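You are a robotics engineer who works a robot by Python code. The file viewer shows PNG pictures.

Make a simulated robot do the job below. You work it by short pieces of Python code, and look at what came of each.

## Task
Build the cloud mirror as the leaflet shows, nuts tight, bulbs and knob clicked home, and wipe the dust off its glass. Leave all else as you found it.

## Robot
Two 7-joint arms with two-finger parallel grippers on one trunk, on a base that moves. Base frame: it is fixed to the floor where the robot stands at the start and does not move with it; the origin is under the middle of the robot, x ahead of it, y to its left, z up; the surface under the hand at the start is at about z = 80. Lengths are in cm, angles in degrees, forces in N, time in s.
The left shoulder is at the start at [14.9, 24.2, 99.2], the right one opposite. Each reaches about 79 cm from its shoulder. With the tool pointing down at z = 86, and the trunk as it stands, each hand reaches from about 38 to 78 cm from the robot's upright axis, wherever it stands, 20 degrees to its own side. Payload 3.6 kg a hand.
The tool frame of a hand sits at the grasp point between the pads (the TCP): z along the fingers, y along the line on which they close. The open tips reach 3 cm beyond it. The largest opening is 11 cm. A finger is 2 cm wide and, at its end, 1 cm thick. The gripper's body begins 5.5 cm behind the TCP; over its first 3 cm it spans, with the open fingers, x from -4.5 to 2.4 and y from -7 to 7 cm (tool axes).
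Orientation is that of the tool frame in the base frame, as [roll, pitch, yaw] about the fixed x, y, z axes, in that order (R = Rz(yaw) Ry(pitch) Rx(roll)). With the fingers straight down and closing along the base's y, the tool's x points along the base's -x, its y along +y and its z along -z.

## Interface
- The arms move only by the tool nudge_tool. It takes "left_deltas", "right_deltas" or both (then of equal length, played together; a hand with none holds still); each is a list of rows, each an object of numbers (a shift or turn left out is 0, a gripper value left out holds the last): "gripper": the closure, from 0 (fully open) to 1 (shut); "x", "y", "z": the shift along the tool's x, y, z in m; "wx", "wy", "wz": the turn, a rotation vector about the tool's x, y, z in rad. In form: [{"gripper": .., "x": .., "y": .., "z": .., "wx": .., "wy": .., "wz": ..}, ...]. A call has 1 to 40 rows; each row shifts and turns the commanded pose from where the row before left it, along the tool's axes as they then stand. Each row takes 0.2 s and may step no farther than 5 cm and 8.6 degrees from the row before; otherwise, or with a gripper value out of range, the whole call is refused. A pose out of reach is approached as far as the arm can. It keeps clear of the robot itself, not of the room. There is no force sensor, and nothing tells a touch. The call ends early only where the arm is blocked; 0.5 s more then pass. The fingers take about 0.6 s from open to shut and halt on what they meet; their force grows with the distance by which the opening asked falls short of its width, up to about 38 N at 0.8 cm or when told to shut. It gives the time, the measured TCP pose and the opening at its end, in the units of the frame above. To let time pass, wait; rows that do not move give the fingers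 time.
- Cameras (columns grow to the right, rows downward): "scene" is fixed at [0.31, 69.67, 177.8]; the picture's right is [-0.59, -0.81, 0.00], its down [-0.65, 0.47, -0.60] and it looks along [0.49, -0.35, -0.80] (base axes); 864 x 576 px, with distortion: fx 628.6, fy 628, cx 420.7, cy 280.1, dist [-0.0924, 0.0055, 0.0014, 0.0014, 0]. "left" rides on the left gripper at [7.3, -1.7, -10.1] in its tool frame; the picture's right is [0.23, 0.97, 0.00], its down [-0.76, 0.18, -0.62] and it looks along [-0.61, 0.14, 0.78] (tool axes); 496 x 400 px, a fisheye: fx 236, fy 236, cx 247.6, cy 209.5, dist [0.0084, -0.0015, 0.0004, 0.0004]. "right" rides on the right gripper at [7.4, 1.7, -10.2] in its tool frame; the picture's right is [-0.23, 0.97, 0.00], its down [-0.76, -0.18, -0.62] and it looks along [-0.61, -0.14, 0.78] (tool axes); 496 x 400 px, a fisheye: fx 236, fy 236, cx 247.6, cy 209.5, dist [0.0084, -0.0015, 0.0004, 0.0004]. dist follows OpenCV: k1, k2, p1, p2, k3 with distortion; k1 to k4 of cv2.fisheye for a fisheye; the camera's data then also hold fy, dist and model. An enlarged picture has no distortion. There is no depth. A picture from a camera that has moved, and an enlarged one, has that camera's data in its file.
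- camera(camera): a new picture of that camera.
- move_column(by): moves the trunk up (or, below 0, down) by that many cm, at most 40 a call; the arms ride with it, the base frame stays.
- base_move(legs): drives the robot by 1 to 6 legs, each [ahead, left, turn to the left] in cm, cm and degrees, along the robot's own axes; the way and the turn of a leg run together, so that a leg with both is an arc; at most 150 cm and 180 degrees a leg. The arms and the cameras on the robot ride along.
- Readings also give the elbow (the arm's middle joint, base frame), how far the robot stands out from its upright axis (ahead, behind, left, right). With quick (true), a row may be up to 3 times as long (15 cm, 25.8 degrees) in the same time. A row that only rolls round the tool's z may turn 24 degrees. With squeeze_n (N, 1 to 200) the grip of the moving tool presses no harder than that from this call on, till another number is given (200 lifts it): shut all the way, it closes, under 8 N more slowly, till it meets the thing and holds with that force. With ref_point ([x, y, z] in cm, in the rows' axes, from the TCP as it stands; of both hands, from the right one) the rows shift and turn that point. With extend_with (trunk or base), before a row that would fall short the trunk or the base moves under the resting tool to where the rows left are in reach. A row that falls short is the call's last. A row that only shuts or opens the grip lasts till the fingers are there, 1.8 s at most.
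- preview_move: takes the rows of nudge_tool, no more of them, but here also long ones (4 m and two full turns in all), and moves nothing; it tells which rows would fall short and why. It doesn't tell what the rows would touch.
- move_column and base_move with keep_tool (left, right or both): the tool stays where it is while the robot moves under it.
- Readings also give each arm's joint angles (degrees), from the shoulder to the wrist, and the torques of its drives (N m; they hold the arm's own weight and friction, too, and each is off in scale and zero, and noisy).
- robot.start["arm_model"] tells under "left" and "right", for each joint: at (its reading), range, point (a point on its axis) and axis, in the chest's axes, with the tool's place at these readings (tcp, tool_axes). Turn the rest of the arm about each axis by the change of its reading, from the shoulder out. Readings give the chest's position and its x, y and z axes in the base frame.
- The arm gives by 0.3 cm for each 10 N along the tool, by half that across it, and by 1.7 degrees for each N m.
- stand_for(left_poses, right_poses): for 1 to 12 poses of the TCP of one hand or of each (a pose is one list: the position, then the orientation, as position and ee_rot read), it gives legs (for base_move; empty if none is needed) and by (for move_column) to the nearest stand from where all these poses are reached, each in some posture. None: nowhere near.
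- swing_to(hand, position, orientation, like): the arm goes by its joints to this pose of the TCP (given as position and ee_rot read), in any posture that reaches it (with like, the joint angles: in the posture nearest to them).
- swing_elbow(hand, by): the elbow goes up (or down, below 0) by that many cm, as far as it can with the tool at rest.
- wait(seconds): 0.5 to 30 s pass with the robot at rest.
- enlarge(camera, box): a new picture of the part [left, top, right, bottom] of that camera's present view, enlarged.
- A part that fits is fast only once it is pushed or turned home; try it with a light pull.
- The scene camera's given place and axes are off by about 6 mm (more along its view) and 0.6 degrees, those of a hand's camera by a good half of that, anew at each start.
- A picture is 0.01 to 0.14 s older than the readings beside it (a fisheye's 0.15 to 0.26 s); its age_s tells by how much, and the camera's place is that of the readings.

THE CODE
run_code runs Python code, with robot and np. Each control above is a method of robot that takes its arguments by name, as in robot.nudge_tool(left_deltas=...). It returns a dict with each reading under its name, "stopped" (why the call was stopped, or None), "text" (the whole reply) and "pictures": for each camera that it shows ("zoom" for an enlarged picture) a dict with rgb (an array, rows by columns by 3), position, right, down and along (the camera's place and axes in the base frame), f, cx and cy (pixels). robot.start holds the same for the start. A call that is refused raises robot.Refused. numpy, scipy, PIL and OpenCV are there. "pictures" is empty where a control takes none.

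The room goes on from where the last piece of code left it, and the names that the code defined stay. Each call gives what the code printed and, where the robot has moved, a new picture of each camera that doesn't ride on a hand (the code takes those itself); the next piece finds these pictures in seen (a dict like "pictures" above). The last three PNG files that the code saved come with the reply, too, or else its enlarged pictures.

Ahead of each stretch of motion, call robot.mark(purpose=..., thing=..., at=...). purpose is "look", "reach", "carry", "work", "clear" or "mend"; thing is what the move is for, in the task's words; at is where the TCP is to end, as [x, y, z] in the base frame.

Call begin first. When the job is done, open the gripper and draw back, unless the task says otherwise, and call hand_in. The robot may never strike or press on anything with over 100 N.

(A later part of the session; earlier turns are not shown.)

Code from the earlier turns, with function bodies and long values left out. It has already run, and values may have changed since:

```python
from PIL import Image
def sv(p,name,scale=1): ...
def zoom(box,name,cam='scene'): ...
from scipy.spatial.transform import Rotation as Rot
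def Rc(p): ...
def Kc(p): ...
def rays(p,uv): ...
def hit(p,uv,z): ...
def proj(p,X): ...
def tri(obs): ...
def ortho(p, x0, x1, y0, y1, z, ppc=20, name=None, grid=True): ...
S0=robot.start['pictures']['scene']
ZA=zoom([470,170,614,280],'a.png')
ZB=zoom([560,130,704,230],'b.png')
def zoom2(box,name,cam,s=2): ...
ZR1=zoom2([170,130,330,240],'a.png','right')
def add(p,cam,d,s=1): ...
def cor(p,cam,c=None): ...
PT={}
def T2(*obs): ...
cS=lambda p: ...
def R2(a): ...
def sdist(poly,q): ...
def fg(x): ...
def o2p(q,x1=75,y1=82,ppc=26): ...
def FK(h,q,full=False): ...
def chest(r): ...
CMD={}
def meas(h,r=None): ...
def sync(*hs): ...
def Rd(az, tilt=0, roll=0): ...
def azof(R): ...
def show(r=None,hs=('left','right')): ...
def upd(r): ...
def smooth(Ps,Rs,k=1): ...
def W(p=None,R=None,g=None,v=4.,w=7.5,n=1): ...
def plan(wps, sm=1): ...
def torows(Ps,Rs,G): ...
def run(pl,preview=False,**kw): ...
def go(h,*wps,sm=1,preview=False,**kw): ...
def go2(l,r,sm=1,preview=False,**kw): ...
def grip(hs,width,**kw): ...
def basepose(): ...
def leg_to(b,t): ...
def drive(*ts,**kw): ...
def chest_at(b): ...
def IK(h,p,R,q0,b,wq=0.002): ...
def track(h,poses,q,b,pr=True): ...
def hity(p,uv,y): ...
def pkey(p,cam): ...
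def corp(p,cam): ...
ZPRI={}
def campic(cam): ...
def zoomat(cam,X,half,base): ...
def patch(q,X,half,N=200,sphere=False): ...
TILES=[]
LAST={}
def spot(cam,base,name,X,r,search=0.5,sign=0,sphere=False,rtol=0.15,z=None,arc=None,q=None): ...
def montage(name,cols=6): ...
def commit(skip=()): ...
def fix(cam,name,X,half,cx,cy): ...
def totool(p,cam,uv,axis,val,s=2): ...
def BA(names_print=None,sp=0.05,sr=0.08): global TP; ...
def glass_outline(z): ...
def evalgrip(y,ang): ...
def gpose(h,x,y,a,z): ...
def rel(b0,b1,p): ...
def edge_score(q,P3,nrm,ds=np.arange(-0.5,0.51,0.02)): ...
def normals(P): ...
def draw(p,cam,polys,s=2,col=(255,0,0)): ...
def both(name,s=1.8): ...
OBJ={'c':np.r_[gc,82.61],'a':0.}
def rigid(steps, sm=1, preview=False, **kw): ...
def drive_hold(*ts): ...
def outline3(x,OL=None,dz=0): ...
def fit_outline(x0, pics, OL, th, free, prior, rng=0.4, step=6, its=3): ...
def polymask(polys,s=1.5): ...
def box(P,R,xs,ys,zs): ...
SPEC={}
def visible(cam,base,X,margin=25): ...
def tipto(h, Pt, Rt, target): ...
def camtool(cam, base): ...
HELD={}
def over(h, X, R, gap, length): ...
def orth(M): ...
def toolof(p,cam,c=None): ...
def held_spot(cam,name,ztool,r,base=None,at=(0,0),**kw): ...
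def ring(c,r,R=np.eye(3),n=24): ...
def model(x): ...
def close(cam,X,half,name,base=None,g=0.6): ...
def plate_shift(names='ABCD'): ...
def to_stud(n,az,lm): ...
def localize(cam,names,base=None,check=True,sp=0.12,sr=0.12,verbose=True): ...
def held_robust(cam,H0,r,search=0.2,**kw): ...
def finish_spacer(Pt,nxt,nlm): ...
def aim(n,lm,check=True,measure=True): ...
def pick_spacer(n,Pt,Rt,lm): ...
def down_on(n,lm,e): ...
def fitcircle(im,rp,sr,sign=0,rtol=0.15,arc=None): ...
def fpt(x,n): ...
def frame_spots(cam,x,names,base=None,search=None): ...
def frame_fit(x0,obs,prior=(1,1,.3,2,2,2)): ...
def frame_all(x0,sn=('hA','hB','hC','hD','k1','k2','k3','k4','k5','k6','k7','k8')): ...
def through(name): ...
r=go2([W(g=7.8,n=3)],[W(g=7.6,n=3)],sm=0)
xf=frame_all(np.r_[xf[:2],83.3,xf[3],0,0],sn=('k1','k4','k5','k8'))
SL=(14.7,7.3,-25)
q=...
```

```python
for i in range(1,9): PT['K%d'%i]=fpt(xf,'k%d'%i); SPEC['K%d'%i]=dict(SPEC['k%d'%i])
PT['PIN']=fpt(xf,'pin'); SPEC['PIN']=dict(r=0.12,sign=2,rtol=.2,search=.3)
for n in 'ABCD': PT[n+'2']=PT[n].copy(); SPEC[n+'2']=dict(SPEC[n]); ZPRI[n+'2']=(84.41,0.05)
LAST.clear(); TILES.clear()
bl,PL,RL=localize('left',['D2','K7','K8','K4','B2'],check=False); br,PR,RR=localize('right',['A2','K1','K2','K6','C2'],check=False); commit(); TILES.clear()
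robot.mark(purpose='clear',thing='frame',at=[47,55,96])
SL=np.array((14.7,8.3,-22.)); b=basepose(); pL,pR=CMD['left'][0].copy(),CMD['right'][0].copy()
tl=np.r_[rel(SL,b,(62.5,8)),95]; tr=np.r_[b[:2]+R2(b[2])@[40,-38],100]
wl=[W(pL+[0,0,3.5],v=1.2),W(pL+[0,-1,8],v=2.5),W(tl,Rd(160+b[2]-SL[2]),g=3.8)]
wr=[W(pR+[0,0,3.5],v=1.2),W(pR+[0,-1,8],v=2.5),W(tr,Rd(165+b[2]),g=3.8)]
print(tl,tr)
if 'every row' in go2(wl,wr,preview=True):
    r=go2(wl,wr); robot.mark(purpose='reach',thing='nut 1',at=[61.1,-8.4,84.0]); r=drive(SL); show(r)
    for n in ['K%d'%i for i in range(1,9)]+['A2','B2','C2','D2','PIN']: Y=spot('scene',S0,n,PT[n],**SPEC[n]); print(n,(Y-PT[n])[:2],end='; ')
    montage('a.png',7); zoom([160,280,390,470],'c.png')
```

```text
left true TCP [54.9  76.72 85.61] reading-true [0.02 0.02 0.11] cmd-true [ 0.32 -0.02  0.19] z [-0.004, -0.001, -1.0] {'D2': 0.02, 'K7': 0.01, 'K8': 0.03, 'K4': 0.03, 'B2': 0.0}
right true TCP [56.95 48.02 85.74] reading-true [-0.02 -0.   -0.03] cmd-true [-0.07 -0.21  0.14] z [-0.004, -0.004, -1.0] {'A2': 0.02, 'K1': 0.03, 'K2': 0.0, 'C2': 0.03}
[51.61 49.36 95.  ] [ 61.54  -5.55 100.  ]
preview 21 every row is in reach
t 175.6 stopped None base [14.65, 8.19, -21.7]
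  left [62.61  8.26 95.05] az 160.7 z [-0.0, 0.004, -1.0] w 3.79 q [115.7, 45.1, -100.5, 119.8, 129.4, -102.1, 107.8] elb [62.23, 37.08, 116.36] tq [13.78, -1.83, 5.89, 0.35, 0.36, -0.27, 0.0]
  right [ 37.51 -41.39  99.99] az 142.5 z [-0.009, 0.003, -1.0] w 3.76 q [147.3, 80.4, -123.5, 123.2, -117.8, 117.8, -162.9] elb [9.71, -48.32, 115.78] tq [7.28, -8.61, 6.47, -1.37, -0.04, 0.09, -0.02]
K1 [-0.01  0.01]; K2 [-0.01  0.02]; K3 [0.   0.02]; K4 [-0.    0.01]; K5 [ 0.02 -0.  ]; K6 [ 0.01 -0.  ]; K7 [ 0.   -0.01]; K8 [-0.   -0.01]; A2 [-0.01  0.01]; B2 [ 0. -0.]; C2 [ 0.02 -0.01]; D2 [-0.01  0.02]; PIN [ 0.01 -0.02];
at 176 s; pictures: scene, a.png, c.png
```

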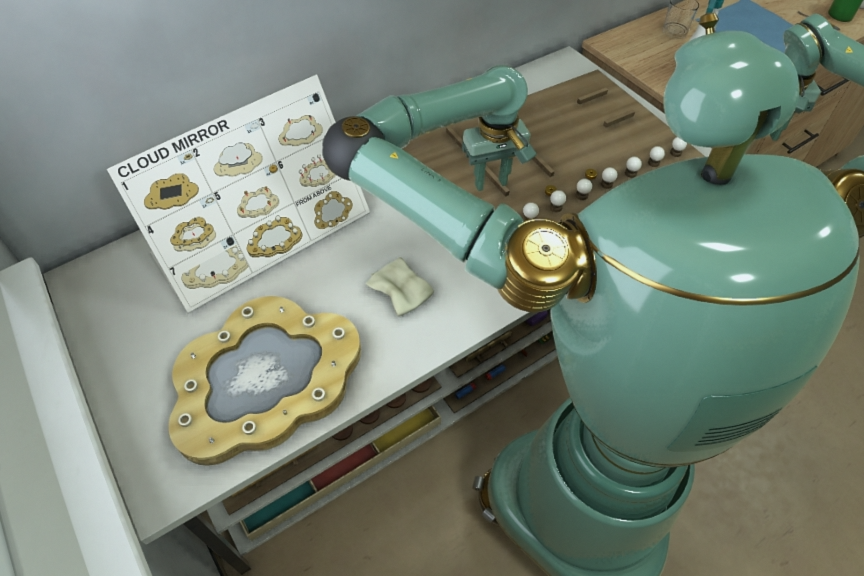

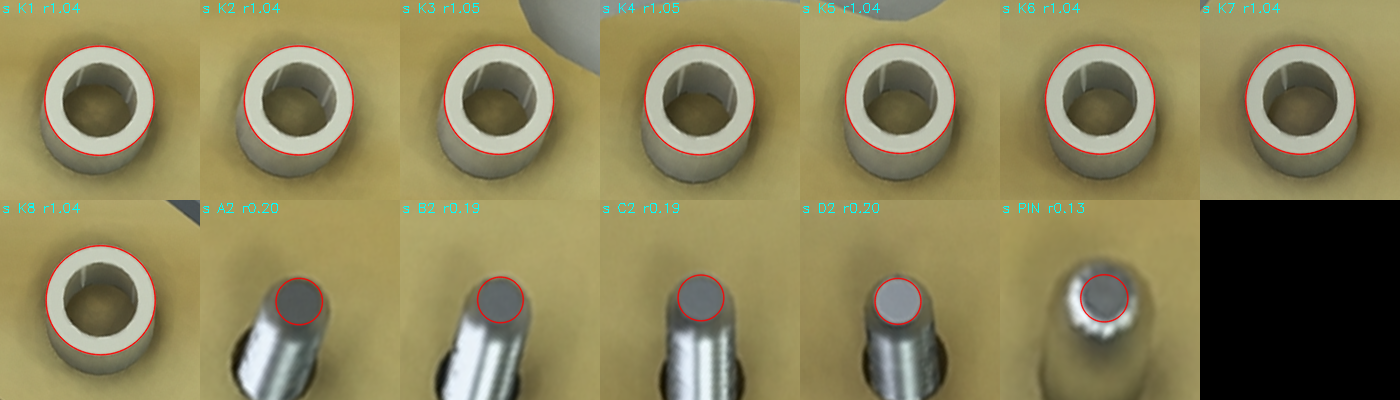

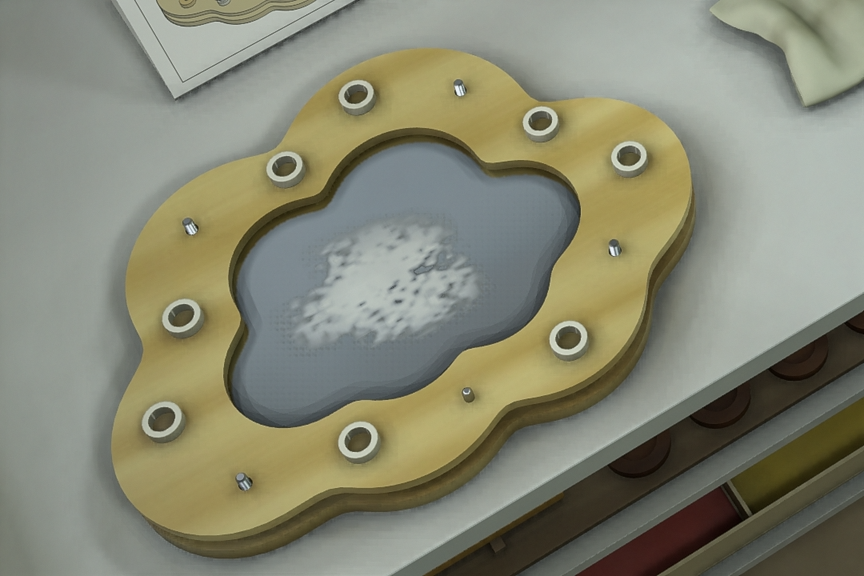

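```python
commit()
for i in range(1,9): ZPRI['K%d'%i]=(84.11,0.04)
ZPRI['PIN']=(84.19,0.04)
BA(['A2','B2','C2','D2','PIN']+['K%d'%i for i in range(1,9)]+['n1','n2','n3','n4','kn'],sp=0.1,sr=0.1)
def flats(q,X,r0=1.25):
    a=np.radians(np.arange(0,360,2.)); N=np.c_[np.cos(a),np.sin(a)]
    sc,ds=edge_score(q,np.array(X)+np.c_[N*r0,np.zeros(len(a))],N,np.arange(-.15,.151,.005)); sc=np.nan_to_num(sc)
    far=(N@(np.array(X[:2])-q['position'][:2]))>-0.0; best=[]
    for ph in np.arange(0,30,1.):
        for ap in np.arange(1.15,1.33,.01):
            r=ap/np.cos((a-np.radians(ph)+np.pi/12)%(np.pi/6)-np.pi/12); i=np.clip(np.round((r-r0-ds[0])/.005).astype(int),0,len(ds)-1)
            best.append((np.sqrt(sc[np.arange(len(a)),i])[far].mean(),ph,ap))
    return max(best)
bl=campic('left'); ims=[]
for n,cam,p in (('n1','left',zoomat('left',PT['n1'],1.8,bl)),('n2','left',zoomat('left',PT['n2'],1.8,bl)),('n3','right',ZR1),('n4','right',ZR1),('n1','scene',ZA),('n2','scene',ZB),('n3','scene',ZB),('n4','scene',ZB)):
    q=corp(p,cam); print(n,cam,flats(q,PT[n])); ims.append(patch(q,PT[n],2.2,300)[0])
Image.fromarray(np.vstack([np.hstack(ims[:4]),np.hstack(ims[4:])])).save('a.png')
im=draw(ZB,'scene',[ring(PT['n3'],1.28),ring(PT['n3']-[0,0,1.0],1.28),ring(PT['kn'],1.1),ring(PT['kn']-[0,0,1.4],1.1),ring(PT['n4']-[0,0,1.3],1.28)],2)
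Image.fromarray(im[560:1000,520:1260]).resize((1480,880),Image.BICUBIC).save('b.png')
```

```text
{'scene': [0.21, 0.2, -0.18, -0.33, 0.42, -0.26], 'left': [0.48, -0.01, 0.03, 0.04, -0.44, -0.94], 'right': [0.12, 0.05, 0.34, 0.06, -0.1, -0.32]} tips [0.97 5.56 2.99] 0.02
pose dev rms [0.02 0.03 0.03 0.05 0.07 0.04] max [0.04 0.09 0.08 0.11 0.14 0.09]
A2 [51.47 51.57 84.42] [0.   0.01]
B2 [66.59 53.39 84.42] [0.01 0.01]
C2 [67.29 70.7  84.43] [0.01 0.01]
D2 [51.11 74.79 84.41] [0. 0.]
PIN [48.44 62.78 84.19] [0.]
K1 [47.97 56.67 84.1 ] [0.   0.01]
K2 [56.08 47.71 84.11] [0. 0.]
K3 [61.36 50.71 84.11] [0.]
K4 [69.68 58.76 84.1 ] [0.01 0.01]
K5 [67.54 64.51 84.11] [0.]
K6 [61.99 73.44 84.11] [0.]
K7 [56.78 76.84 84.11] [0.01 0.01]
K8 [49.47 68.83 84.11] [0.   0.01]
n1 [61.12 -8.49 81.94] [0.03 0.03 0.  ]
n2 [ 59.64 -19.31  81.98] [0.03 0.03 0.02 0.01 0.02]
n3 [ 49.71 -16.31  81.98] [0.02 0.01 0.03 0.01 0.01 0.01 0.01]
n4 [ 48.39 -28.22  81.98] [0.02 0.   0.01 0.   0.  ]
kn [ 50.29 -22.8   82.08] [0.01 0.  ]
n1 left (np.float32(1.5037019), np.float64(12.0), np.float64(1.31))
n2 left (np.float32(1.2189776), np.float64(18.0), np.float64(1.33))
n3 right (np.float32(1.8653219), np.float64(9.0), np.float64(1.25))
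n4 right (np.float32(1.7459337), np.float64(8.0), np.float64(1.28))
n1 scene (np.float32(1.4370556), np.float64(13.0), np.float64(1.26))
n2 scene (np.float32(1.4972779), np.float64(14.0), np.float64(1.23))
n3 scene (np.float32(1.4265289), np.float64(13.0), np.float64(1.23))
n4 scene (np.float32(1.6957349), np.float64(10.0), np.float64(1.24))
at 176 s; pictures: a.png, b.png
```

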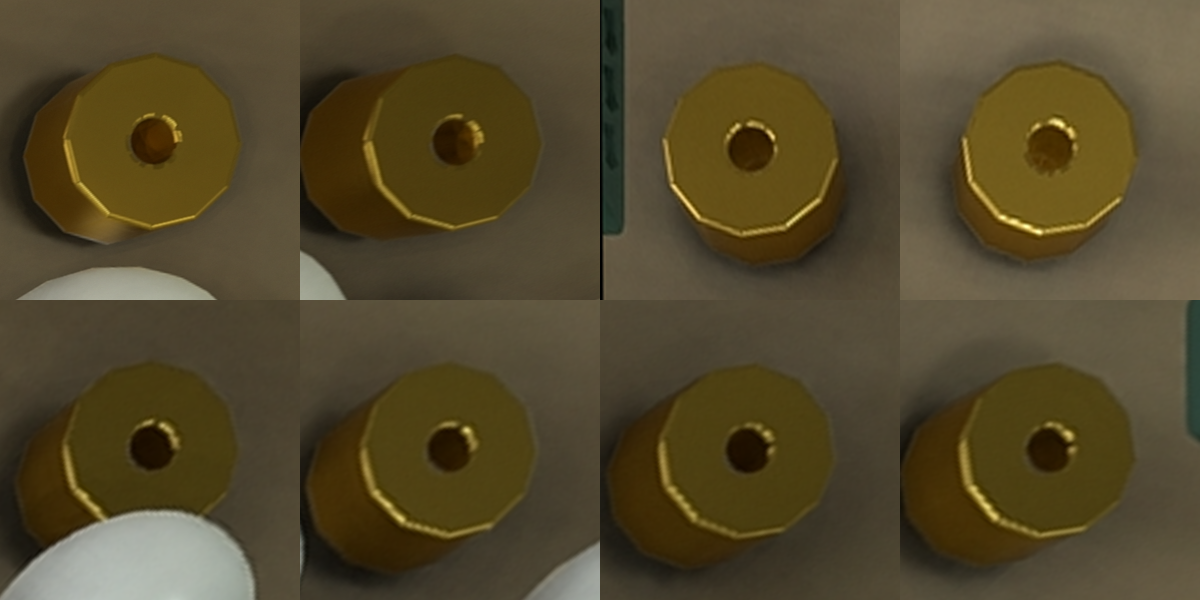

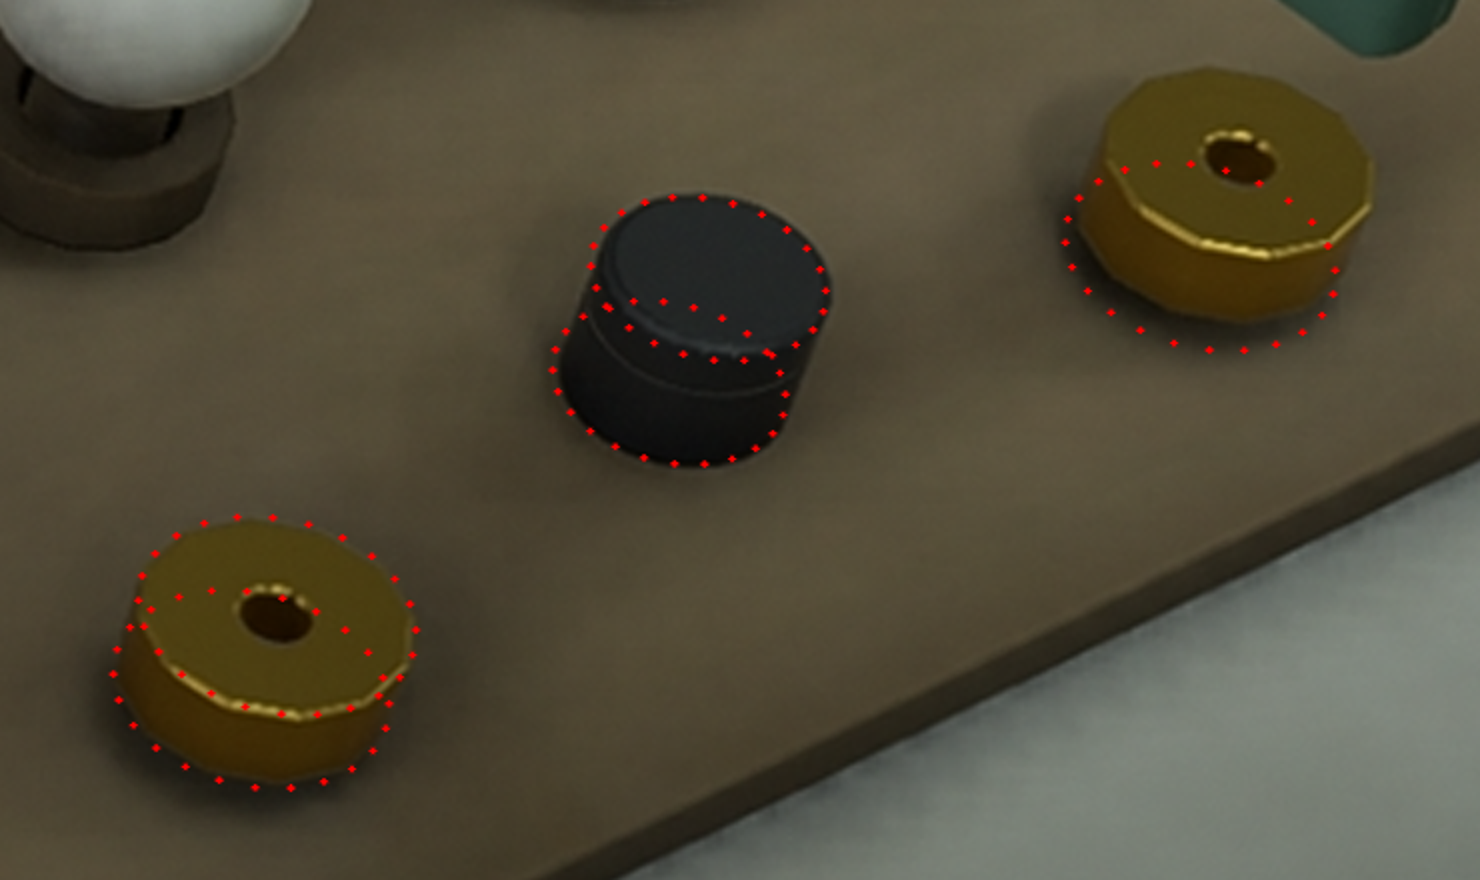

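```python
def hover_nut(h,n,az,lm,via=()):
    r=go(h,*via,W(PT[n]+[0,0,9.5],Rd(az),g=3.8),W(PT[n]+[0,0,5.2],v=1.5)); show(r,[h])
    b_,Pt,Rt=localize(h,lm); commit()
    Y=spot(h,b_,n,PT[n],**SPEC[n]); LAST.clear(); print(n,Y,Y-PT[n]); 
    q=corp(zoomat(h,Y,1.8,b_),h); print('flats',flats(q,Y))
    return b_,Pt,Rt,Y
b_,Pt,Rt,Y=hover_nut('left','n1',162,['b2','b3','b4','b5','n2','n3'])
sv(b_,'a.png',2); montage('b.png',7)
```

```text
t 178.5 stopped None base [14.65, 8.21, -21.6]
  left [60.97 -8.54 87.14] az 162.2 z [0.001, 0.002, -1.0] w 3.79 q [104.7, 13.1, -102.4, 92.3, 119.7, -93.4, 110.9] elb [63.3, 20.08, 112.17] tq [17.55, -1.21, 6.83, 0.46, 0.43, -0.39, 0.02]
left true TCP [61.03 -8.4  87.11] reading-true [-0.06 -0.14  0.03] cmd-true [ 0.09 -0.08  0.04] z [0.003, 0.004, -1.0] {'b2': 0.01, 'b3': 0.01, 'b4': 0.02, 'b5': 0.01, 'n2': 0.01, 'n3': 0.03}
n1 [61.13 -8.49 81.94] [ 0.01 -0.01  0.  ]
flats (np.float32(3.1596825), np.float64(13.0), np.float64(1.26))
at 179 s; pictures: scene, a.png, b.png
```

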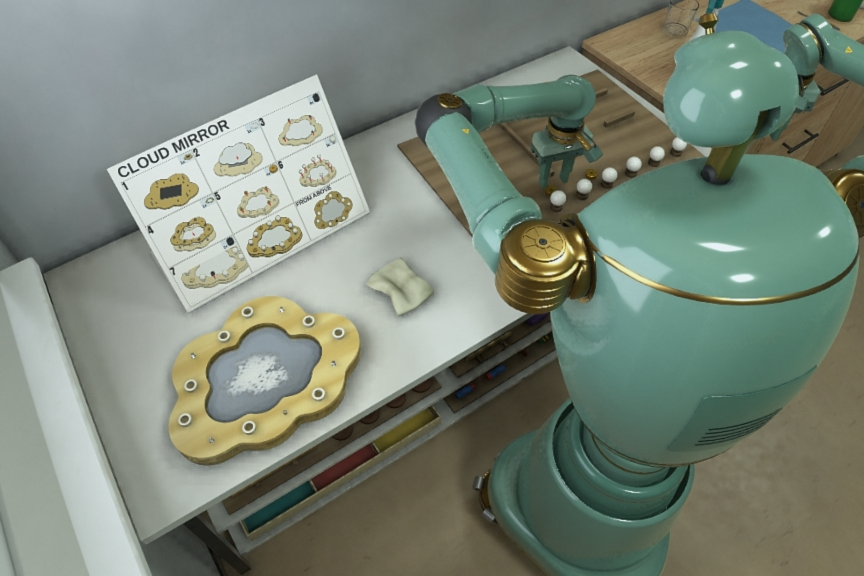

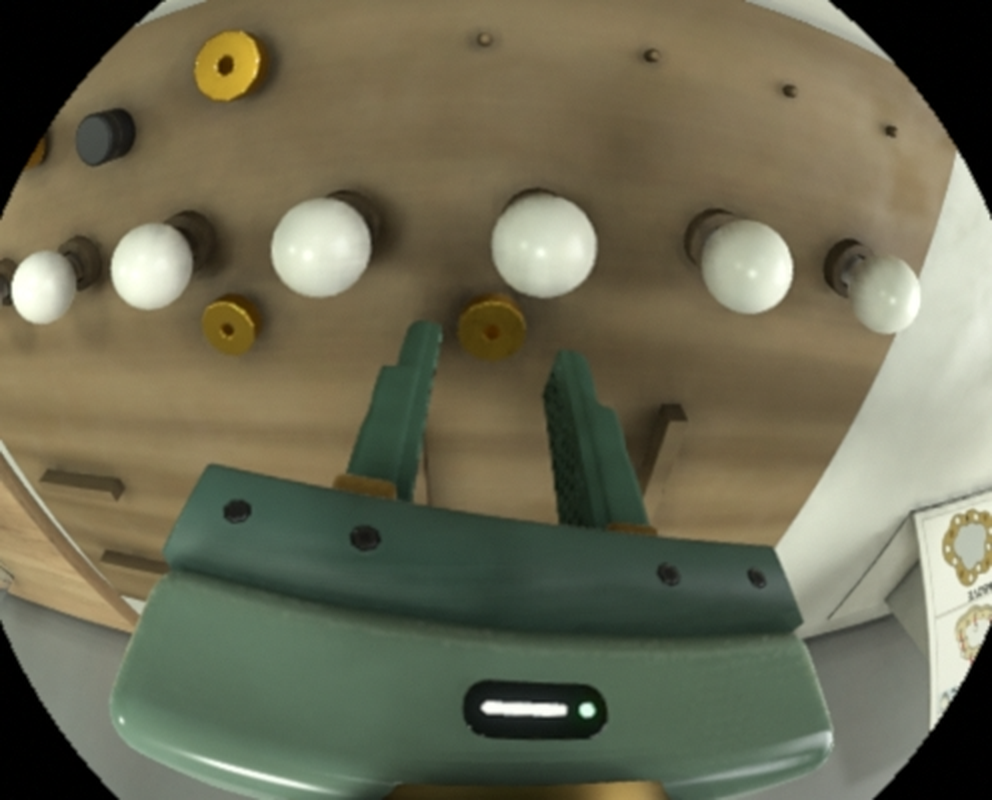

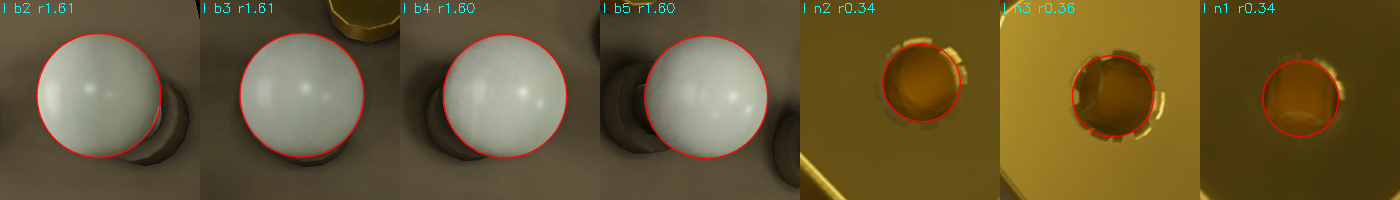

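```python
def pick_nut(h,n,Y,Pt,Rt,lm,az=None):
    p=tipto(h,Pt,Rt,np.r_[Y[:2],81.28])
    r=go(h,W(p+[0,0,1],None if az is None else Rd(az),v=1.0),W(p,v=0.5),W(g=0,n=3),squeeze_n=15)
    b_,Pt,Rt=localize(h,lm); LAST.clear()
    H0=Rt.T@(np.r_[Y[:2],81.97]-Pt); H0[1]=0; HELD[h],ok=held_robust(h,H0,0.34,rtol=.04,search=.2)
    print('w',r[h+'_grip_width'],'held',HELD[h],'by place',H0)
pick_nut('left','n1',Y,Pt,Rt,['b2','b3','b4','b5','n3'],163)
NL=0.95
def aimn(h,n,lm,measure=True,check=True,r=0.34,L=None):
    b_,Pt,Rt=localize(h,lm,check=check)
    if measure:
        H,ok=held_robust(h,HELD[h],r,rtol=.04,search=0.15)
        if ok: HELD[h]=H
    e=PT[n]-(Pt+Rt@(HELD[h]+[0,0,NL if L is None else L])); print('held',HELD[h],'to go',e); return b_,e,Pt,Rt
robot.mark(purpose='carry',thing='nut 1 to the far-left stud',at=[67.3,70.7,87.7])
R=Rd(335); p=over('left',PT['C2'],R,1.2,NL); p0=CMD['left'][0].copy()
wp=[W(p0+[0,0,2.5],v=1.0),W(p0+[1,2,8],v=3),W((64,30,93),Rd(235)),W(p+[0,0,3.5],R),W(p,v=1.0)]
if 'every row' in go('left',*wp,preview=True):
    r=go('left',*wp); show(r,['left'])
    lmC=['K4','K5','K6','K7','K8','B2','D2','K3']
    b_,e,Pt,Rt=aimn('left','C2',lmC); sv(b_,'a.png',2); montage('b.png',7)
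```

```text
left true TCP [61.02 -8.64 84.36] reading-true [-0.07 -0.01 -0.07] cmd-true [ 0.18  0.06 -0.04] z [0.005, 0.002, -1.0] {'b2': 0.01, 'b3': 0.01, 'b4': 0.01, 'b5': 0.03, 'n3': 0.04}
w 2.41 held [-0.14  0.01  2.39] by place [-0.04  0.    2.39]
preview 35 every row is in reach
t 187.8 stopped None base [14.65, 8.21, -21.6]
  left [67.25 70.8  88.96] az -25.1 z [-0.004, 0.004, -1.0] w 2.41 q [115.0, 101.5, -105.0, 57.8, 122.0, -104.6, 166.3] elb [41.47, 57.31, 109.8] tq [4.28, -5.02, 5.56, 1.14, 0.33, -0.27, 0.01]
left true TCP [67.28 70.7  88.97] reading-true [-0.03  0.1  -0.01] cmd-true [ 0.14 -0.05  0.  ] z [-0.008, 0.001, -1.0] {'K4': 0.01, 'K5': 0.02, 'B2': 0.01, 'K3': 0.01}
held [-0.12 -0.    2.39] to go [ 0.14 -0.06 -1.2 ]
at 188 s; pictures: scene, a.png, b.png
```

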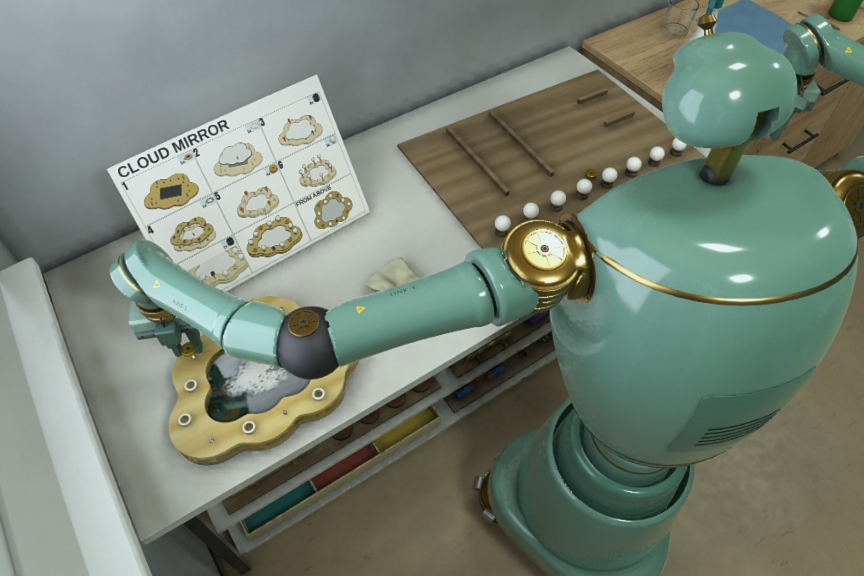

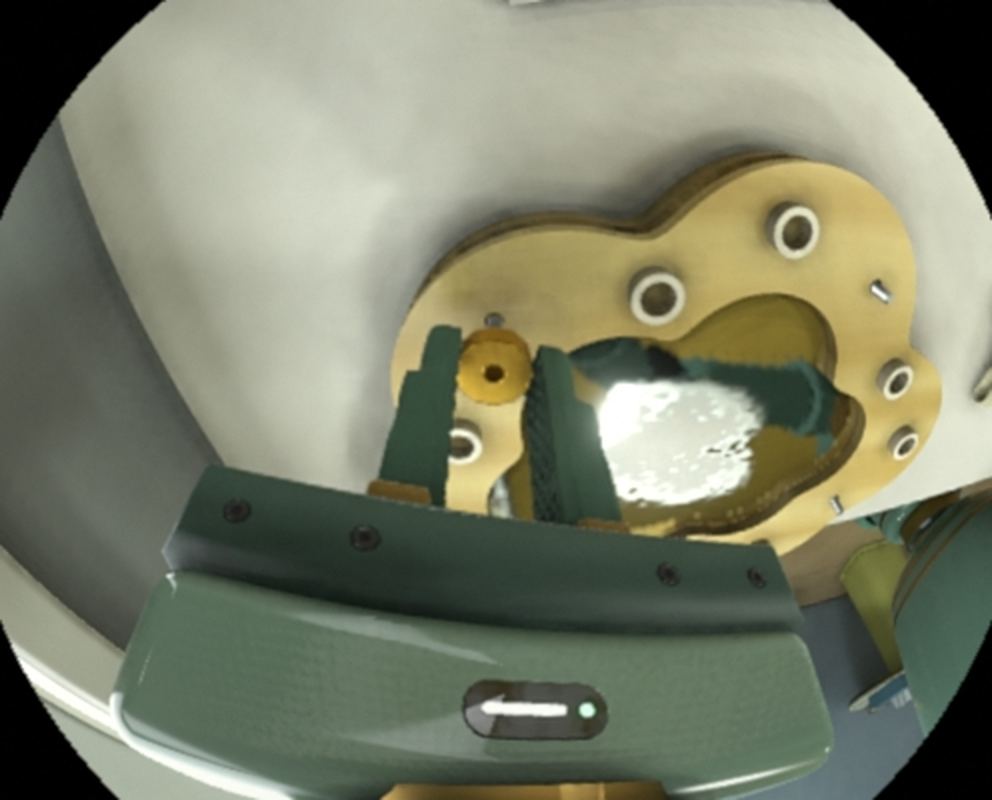

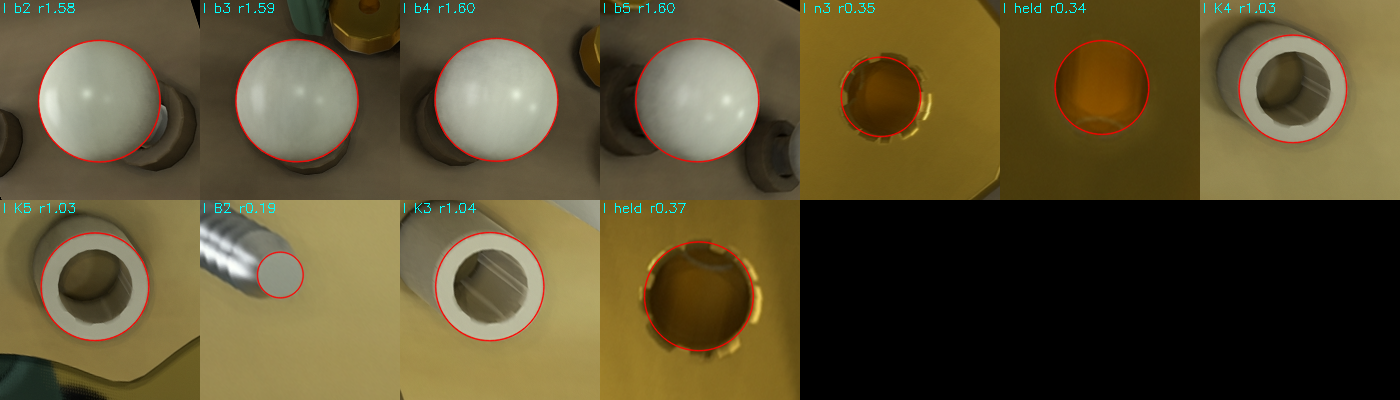

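```python
commit()
X=Pt+Rt@HELD['left']
spot('scene',S0,'x',X,0.34,search=.3,rtol=.05); o1=LAST.pop(('scene','x')); spot('left',b_,'x',X,0.34,search=.2,rtol=.03); o2=LAST.pop(('left','x'))
Xt,err=tri([(corp(o[0],o[1]),o[3]) for o in (o1,o2)]); print(Xt,err,'in tool',Rt.T@(Xt-Pt))
montage('b.png',2); close('scene',X,1.5,'a.png',S0,g=.8)
z=zoomat('left',Pt+[0,0,-3.5],2.2,b_); H=HELD['left']
Image.fromarray(draw(z,'left',[ring(PT['C2']-[0,0,1.1],.3),ring(Pt+Rt@(H+[0,0,NL]),1.28),ring(Pt+Rt@H,1.28)])).save('c.png')
```

```text
[67.14 70.77 86.55] [0.01, 0.01] in tool [-0.15 -0.01  2.42]
at 188 s; pictures: b.png, a.png, c.png
```

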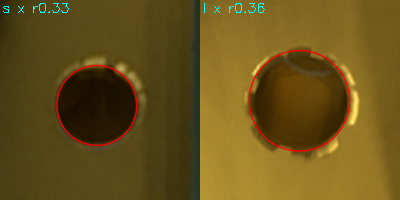

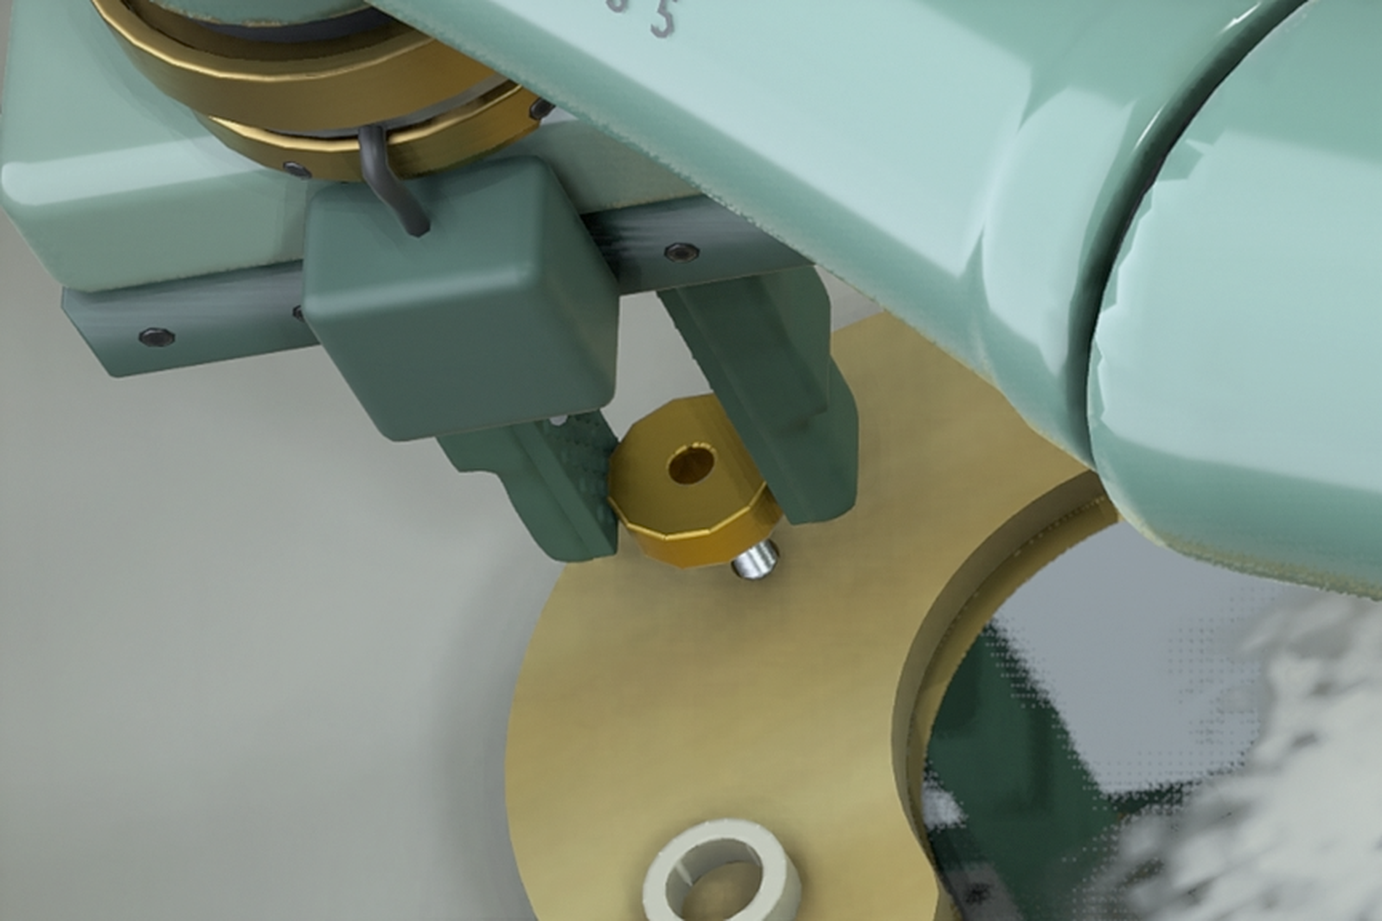

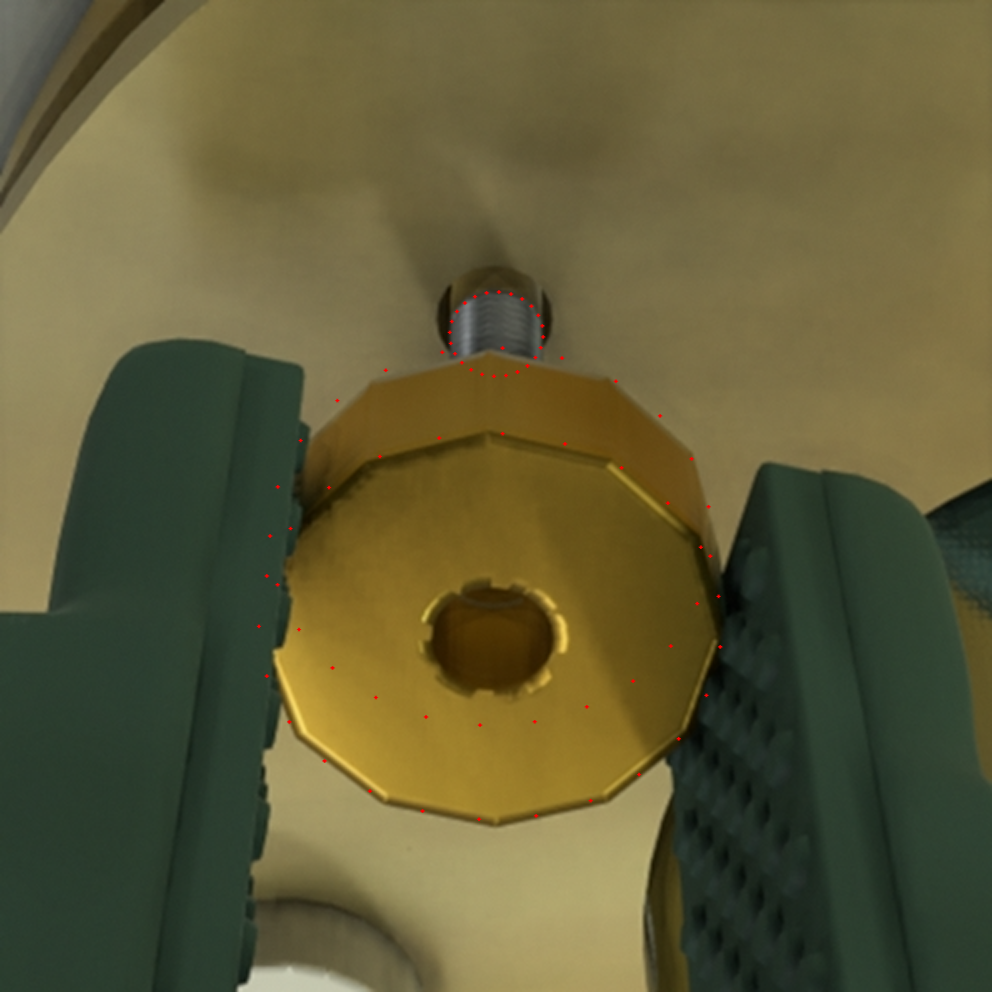

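```python
HELD['left']=np.array([-0.14,0,2.41]); NL=0.9
e=PT['C2']-(Pt+Rt@(HELD['left']+[0,0,NL]))
r=go('left',W(CMD['left'][0]+e+[0,0,0.7],v=0.4),W(CMD['left'][0]+e+[0,0,0.3],v=0.3))
b_,e,Pt,Rt=aimn('left','C2',lmC,measure=False); commit()
p=CMD['left'][0]+e
r=go('left',W(p+[0,0,0.1],v=0.15),W(p+[0,0,-0.45],v=0.2)); show(r,['left'])
b_,e,Pt,Rt=aimn('left','C2',lmC); LAST.clear(); TILES.clear()
close('left',Pt+[0,0,-3],2,'a.png',b_,g=.8); close('scene',PT['C2'],1.5,'b.png',S0,g=.8);
```

```text
left true TCP [67.44 70.61 88.  ] reading-true [-0.13  0.04 -0.07] cmd-true [ 0.14 -0.02  0.04] z [-0.006, 0.003, -1.0] {'K4': 0.01, 'K5': 0.0, 'B2': 0.0, 'K3': 0.01}
held [-0.14  0.    2.41] to go [-0.    0.02 -0.26]
t 190.8 stopped None base [14.65, 8.21, -21.7]
  left [67.37 70.55 87.35] az -25.1 z [0.004, -0.004, -1.0] w 2.37 q [114.1, 101.0, -108.2, 57.1, 122.8, -99.8, 163.8] elb [41.72, 57.39, 109.63] tq [3.66, -4.51, 4.3, 0.51, 0.33, -0.32, -0.04]
left true TCP [67.47 70.64 87.38] reading-true [-0.1  -0.09 -0.03] cmd-true [ 0.11 -0.02 -0.06] z [0.002, -0.001, -1.0] {'K4': 0.01, 'K5': 0.02, 'B2': 0.01, 'K3': 0.02}
held [-0.21  0.    2.41] to go [ 0.   -0.02  0.36]
at 191 s; pictures: scene, a.png, b.png
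```

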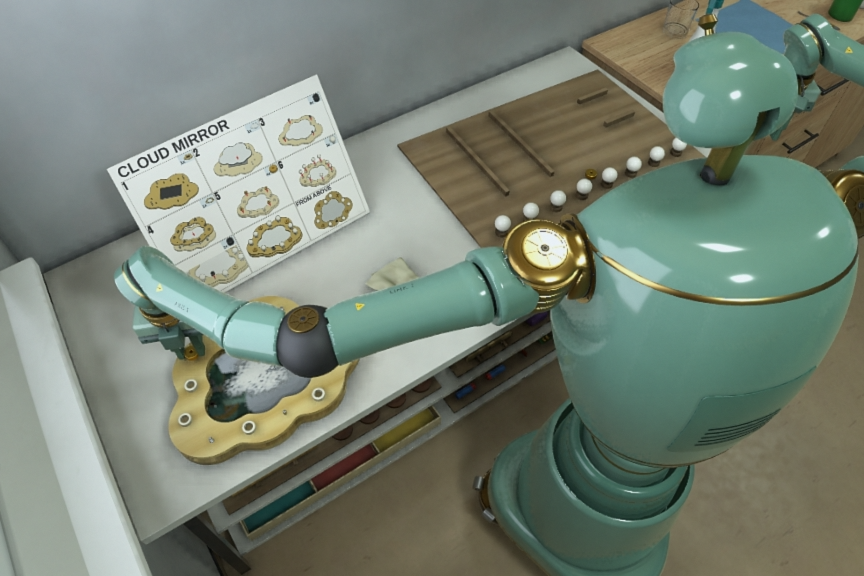

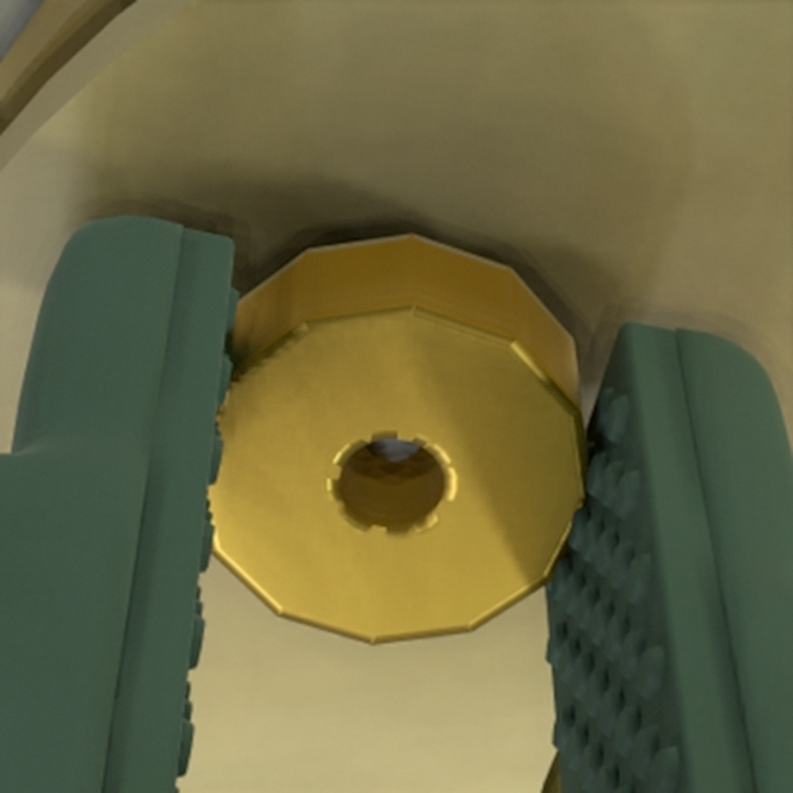

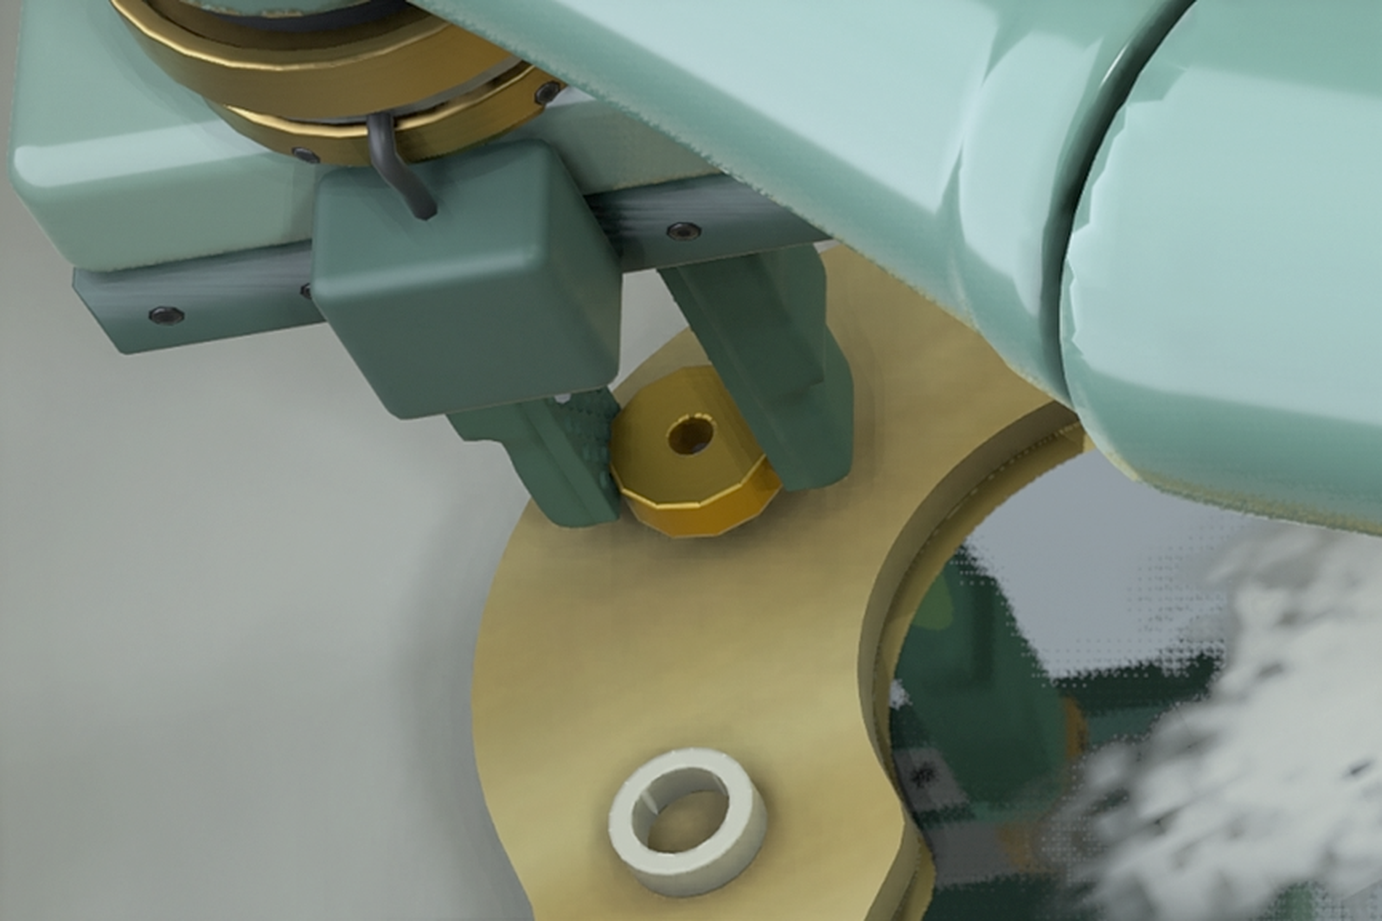

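```python
def turn(h,deg,dz,ecc=(0,0),step=20,g=None,dxy=(0,0),**kw):
    # roll about the tool's z (clockwise from above for deg>0) round the point ecc, sinking by dz
    n=int(np.ceil(abs(deg)/step)); w=np.r_[.5,np.ones(n-1),.5] if n>1 else np.ones(1); w=w/w.sum(); P,R=CMD[h]; rp=np.r_[ecc,0.]; c=P+R@rp; rows=[]
    for k in w:
        d=R.T@np.r_[np.array(dxy)*k,-dz*k]; row=dict(wz=float(np.radians(deg*k)))
        if dz or any(dxy): row.update(x=float(d[0]/100),y=float(d[1]/100),z=float(d[2]/100))
        if g is not None: row['gripper']=float(1-g/11)
        rows.append(row); c=c+R@d; R=R@Rot.from_euler('z',deg*k,degrees=True).as_matrix()
    r=upd(robot.nudge_tool(**{h+'_deltas':rows},ref_point=[float(v) for v in rp],**kw)); CMD[h]=(c-R@rp,R)
    if r['stopped'] or 'short' in r['text']: print('!!',r['text']); sync(h)
    return r
robot.mark(purpose='work',thing='nut 1 on the far-left stud',at=[67.3,70.7,86.7])
try: r=turn('left',180,0.08,(-0.14,0))
except robot.Refused as ex: print('refused',ex); r=None
if r:
    show(r,['left'])
    b_,e,Pt,Rt=aimn('left','C2',lmC); LAST.clear(); TILES.clear()
    close('left',Pt+[0,0,-3],2,'a.png',b_,g=.8); close('scene',PT['C2'],1.5,'b.png',S0,g=.8);
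```

```text
t 193.2 stopped None base [14.65, 8.21, -21.7]
  left [67.16 70.66 87.29] az 155.1 z [0.002, -0.003, -1.0] w 2.37 q [131.3, 102.8, -117.4, 57.2, 118.1, -105.7, -13.7] elb [41.53, 57.32, 108.05] tq [4.06, -8.58, 4.12, 1.46, 0.33, -0.36, -0.04]
left true TCP [67.07 70.53 87.04] reading-true [0.09 0.13 0.25] cmd-true [0.26 0.2  0.2 ] z [0.002, -0.004, -1.0] {'K5': 0.06, 'K6': 0.07, 'B2': 0.03}
held [-0.2   0.02  2.41] to go [0.02 0.25 0.69]
at 193 s; pictures: scene, a.png, b.png
```

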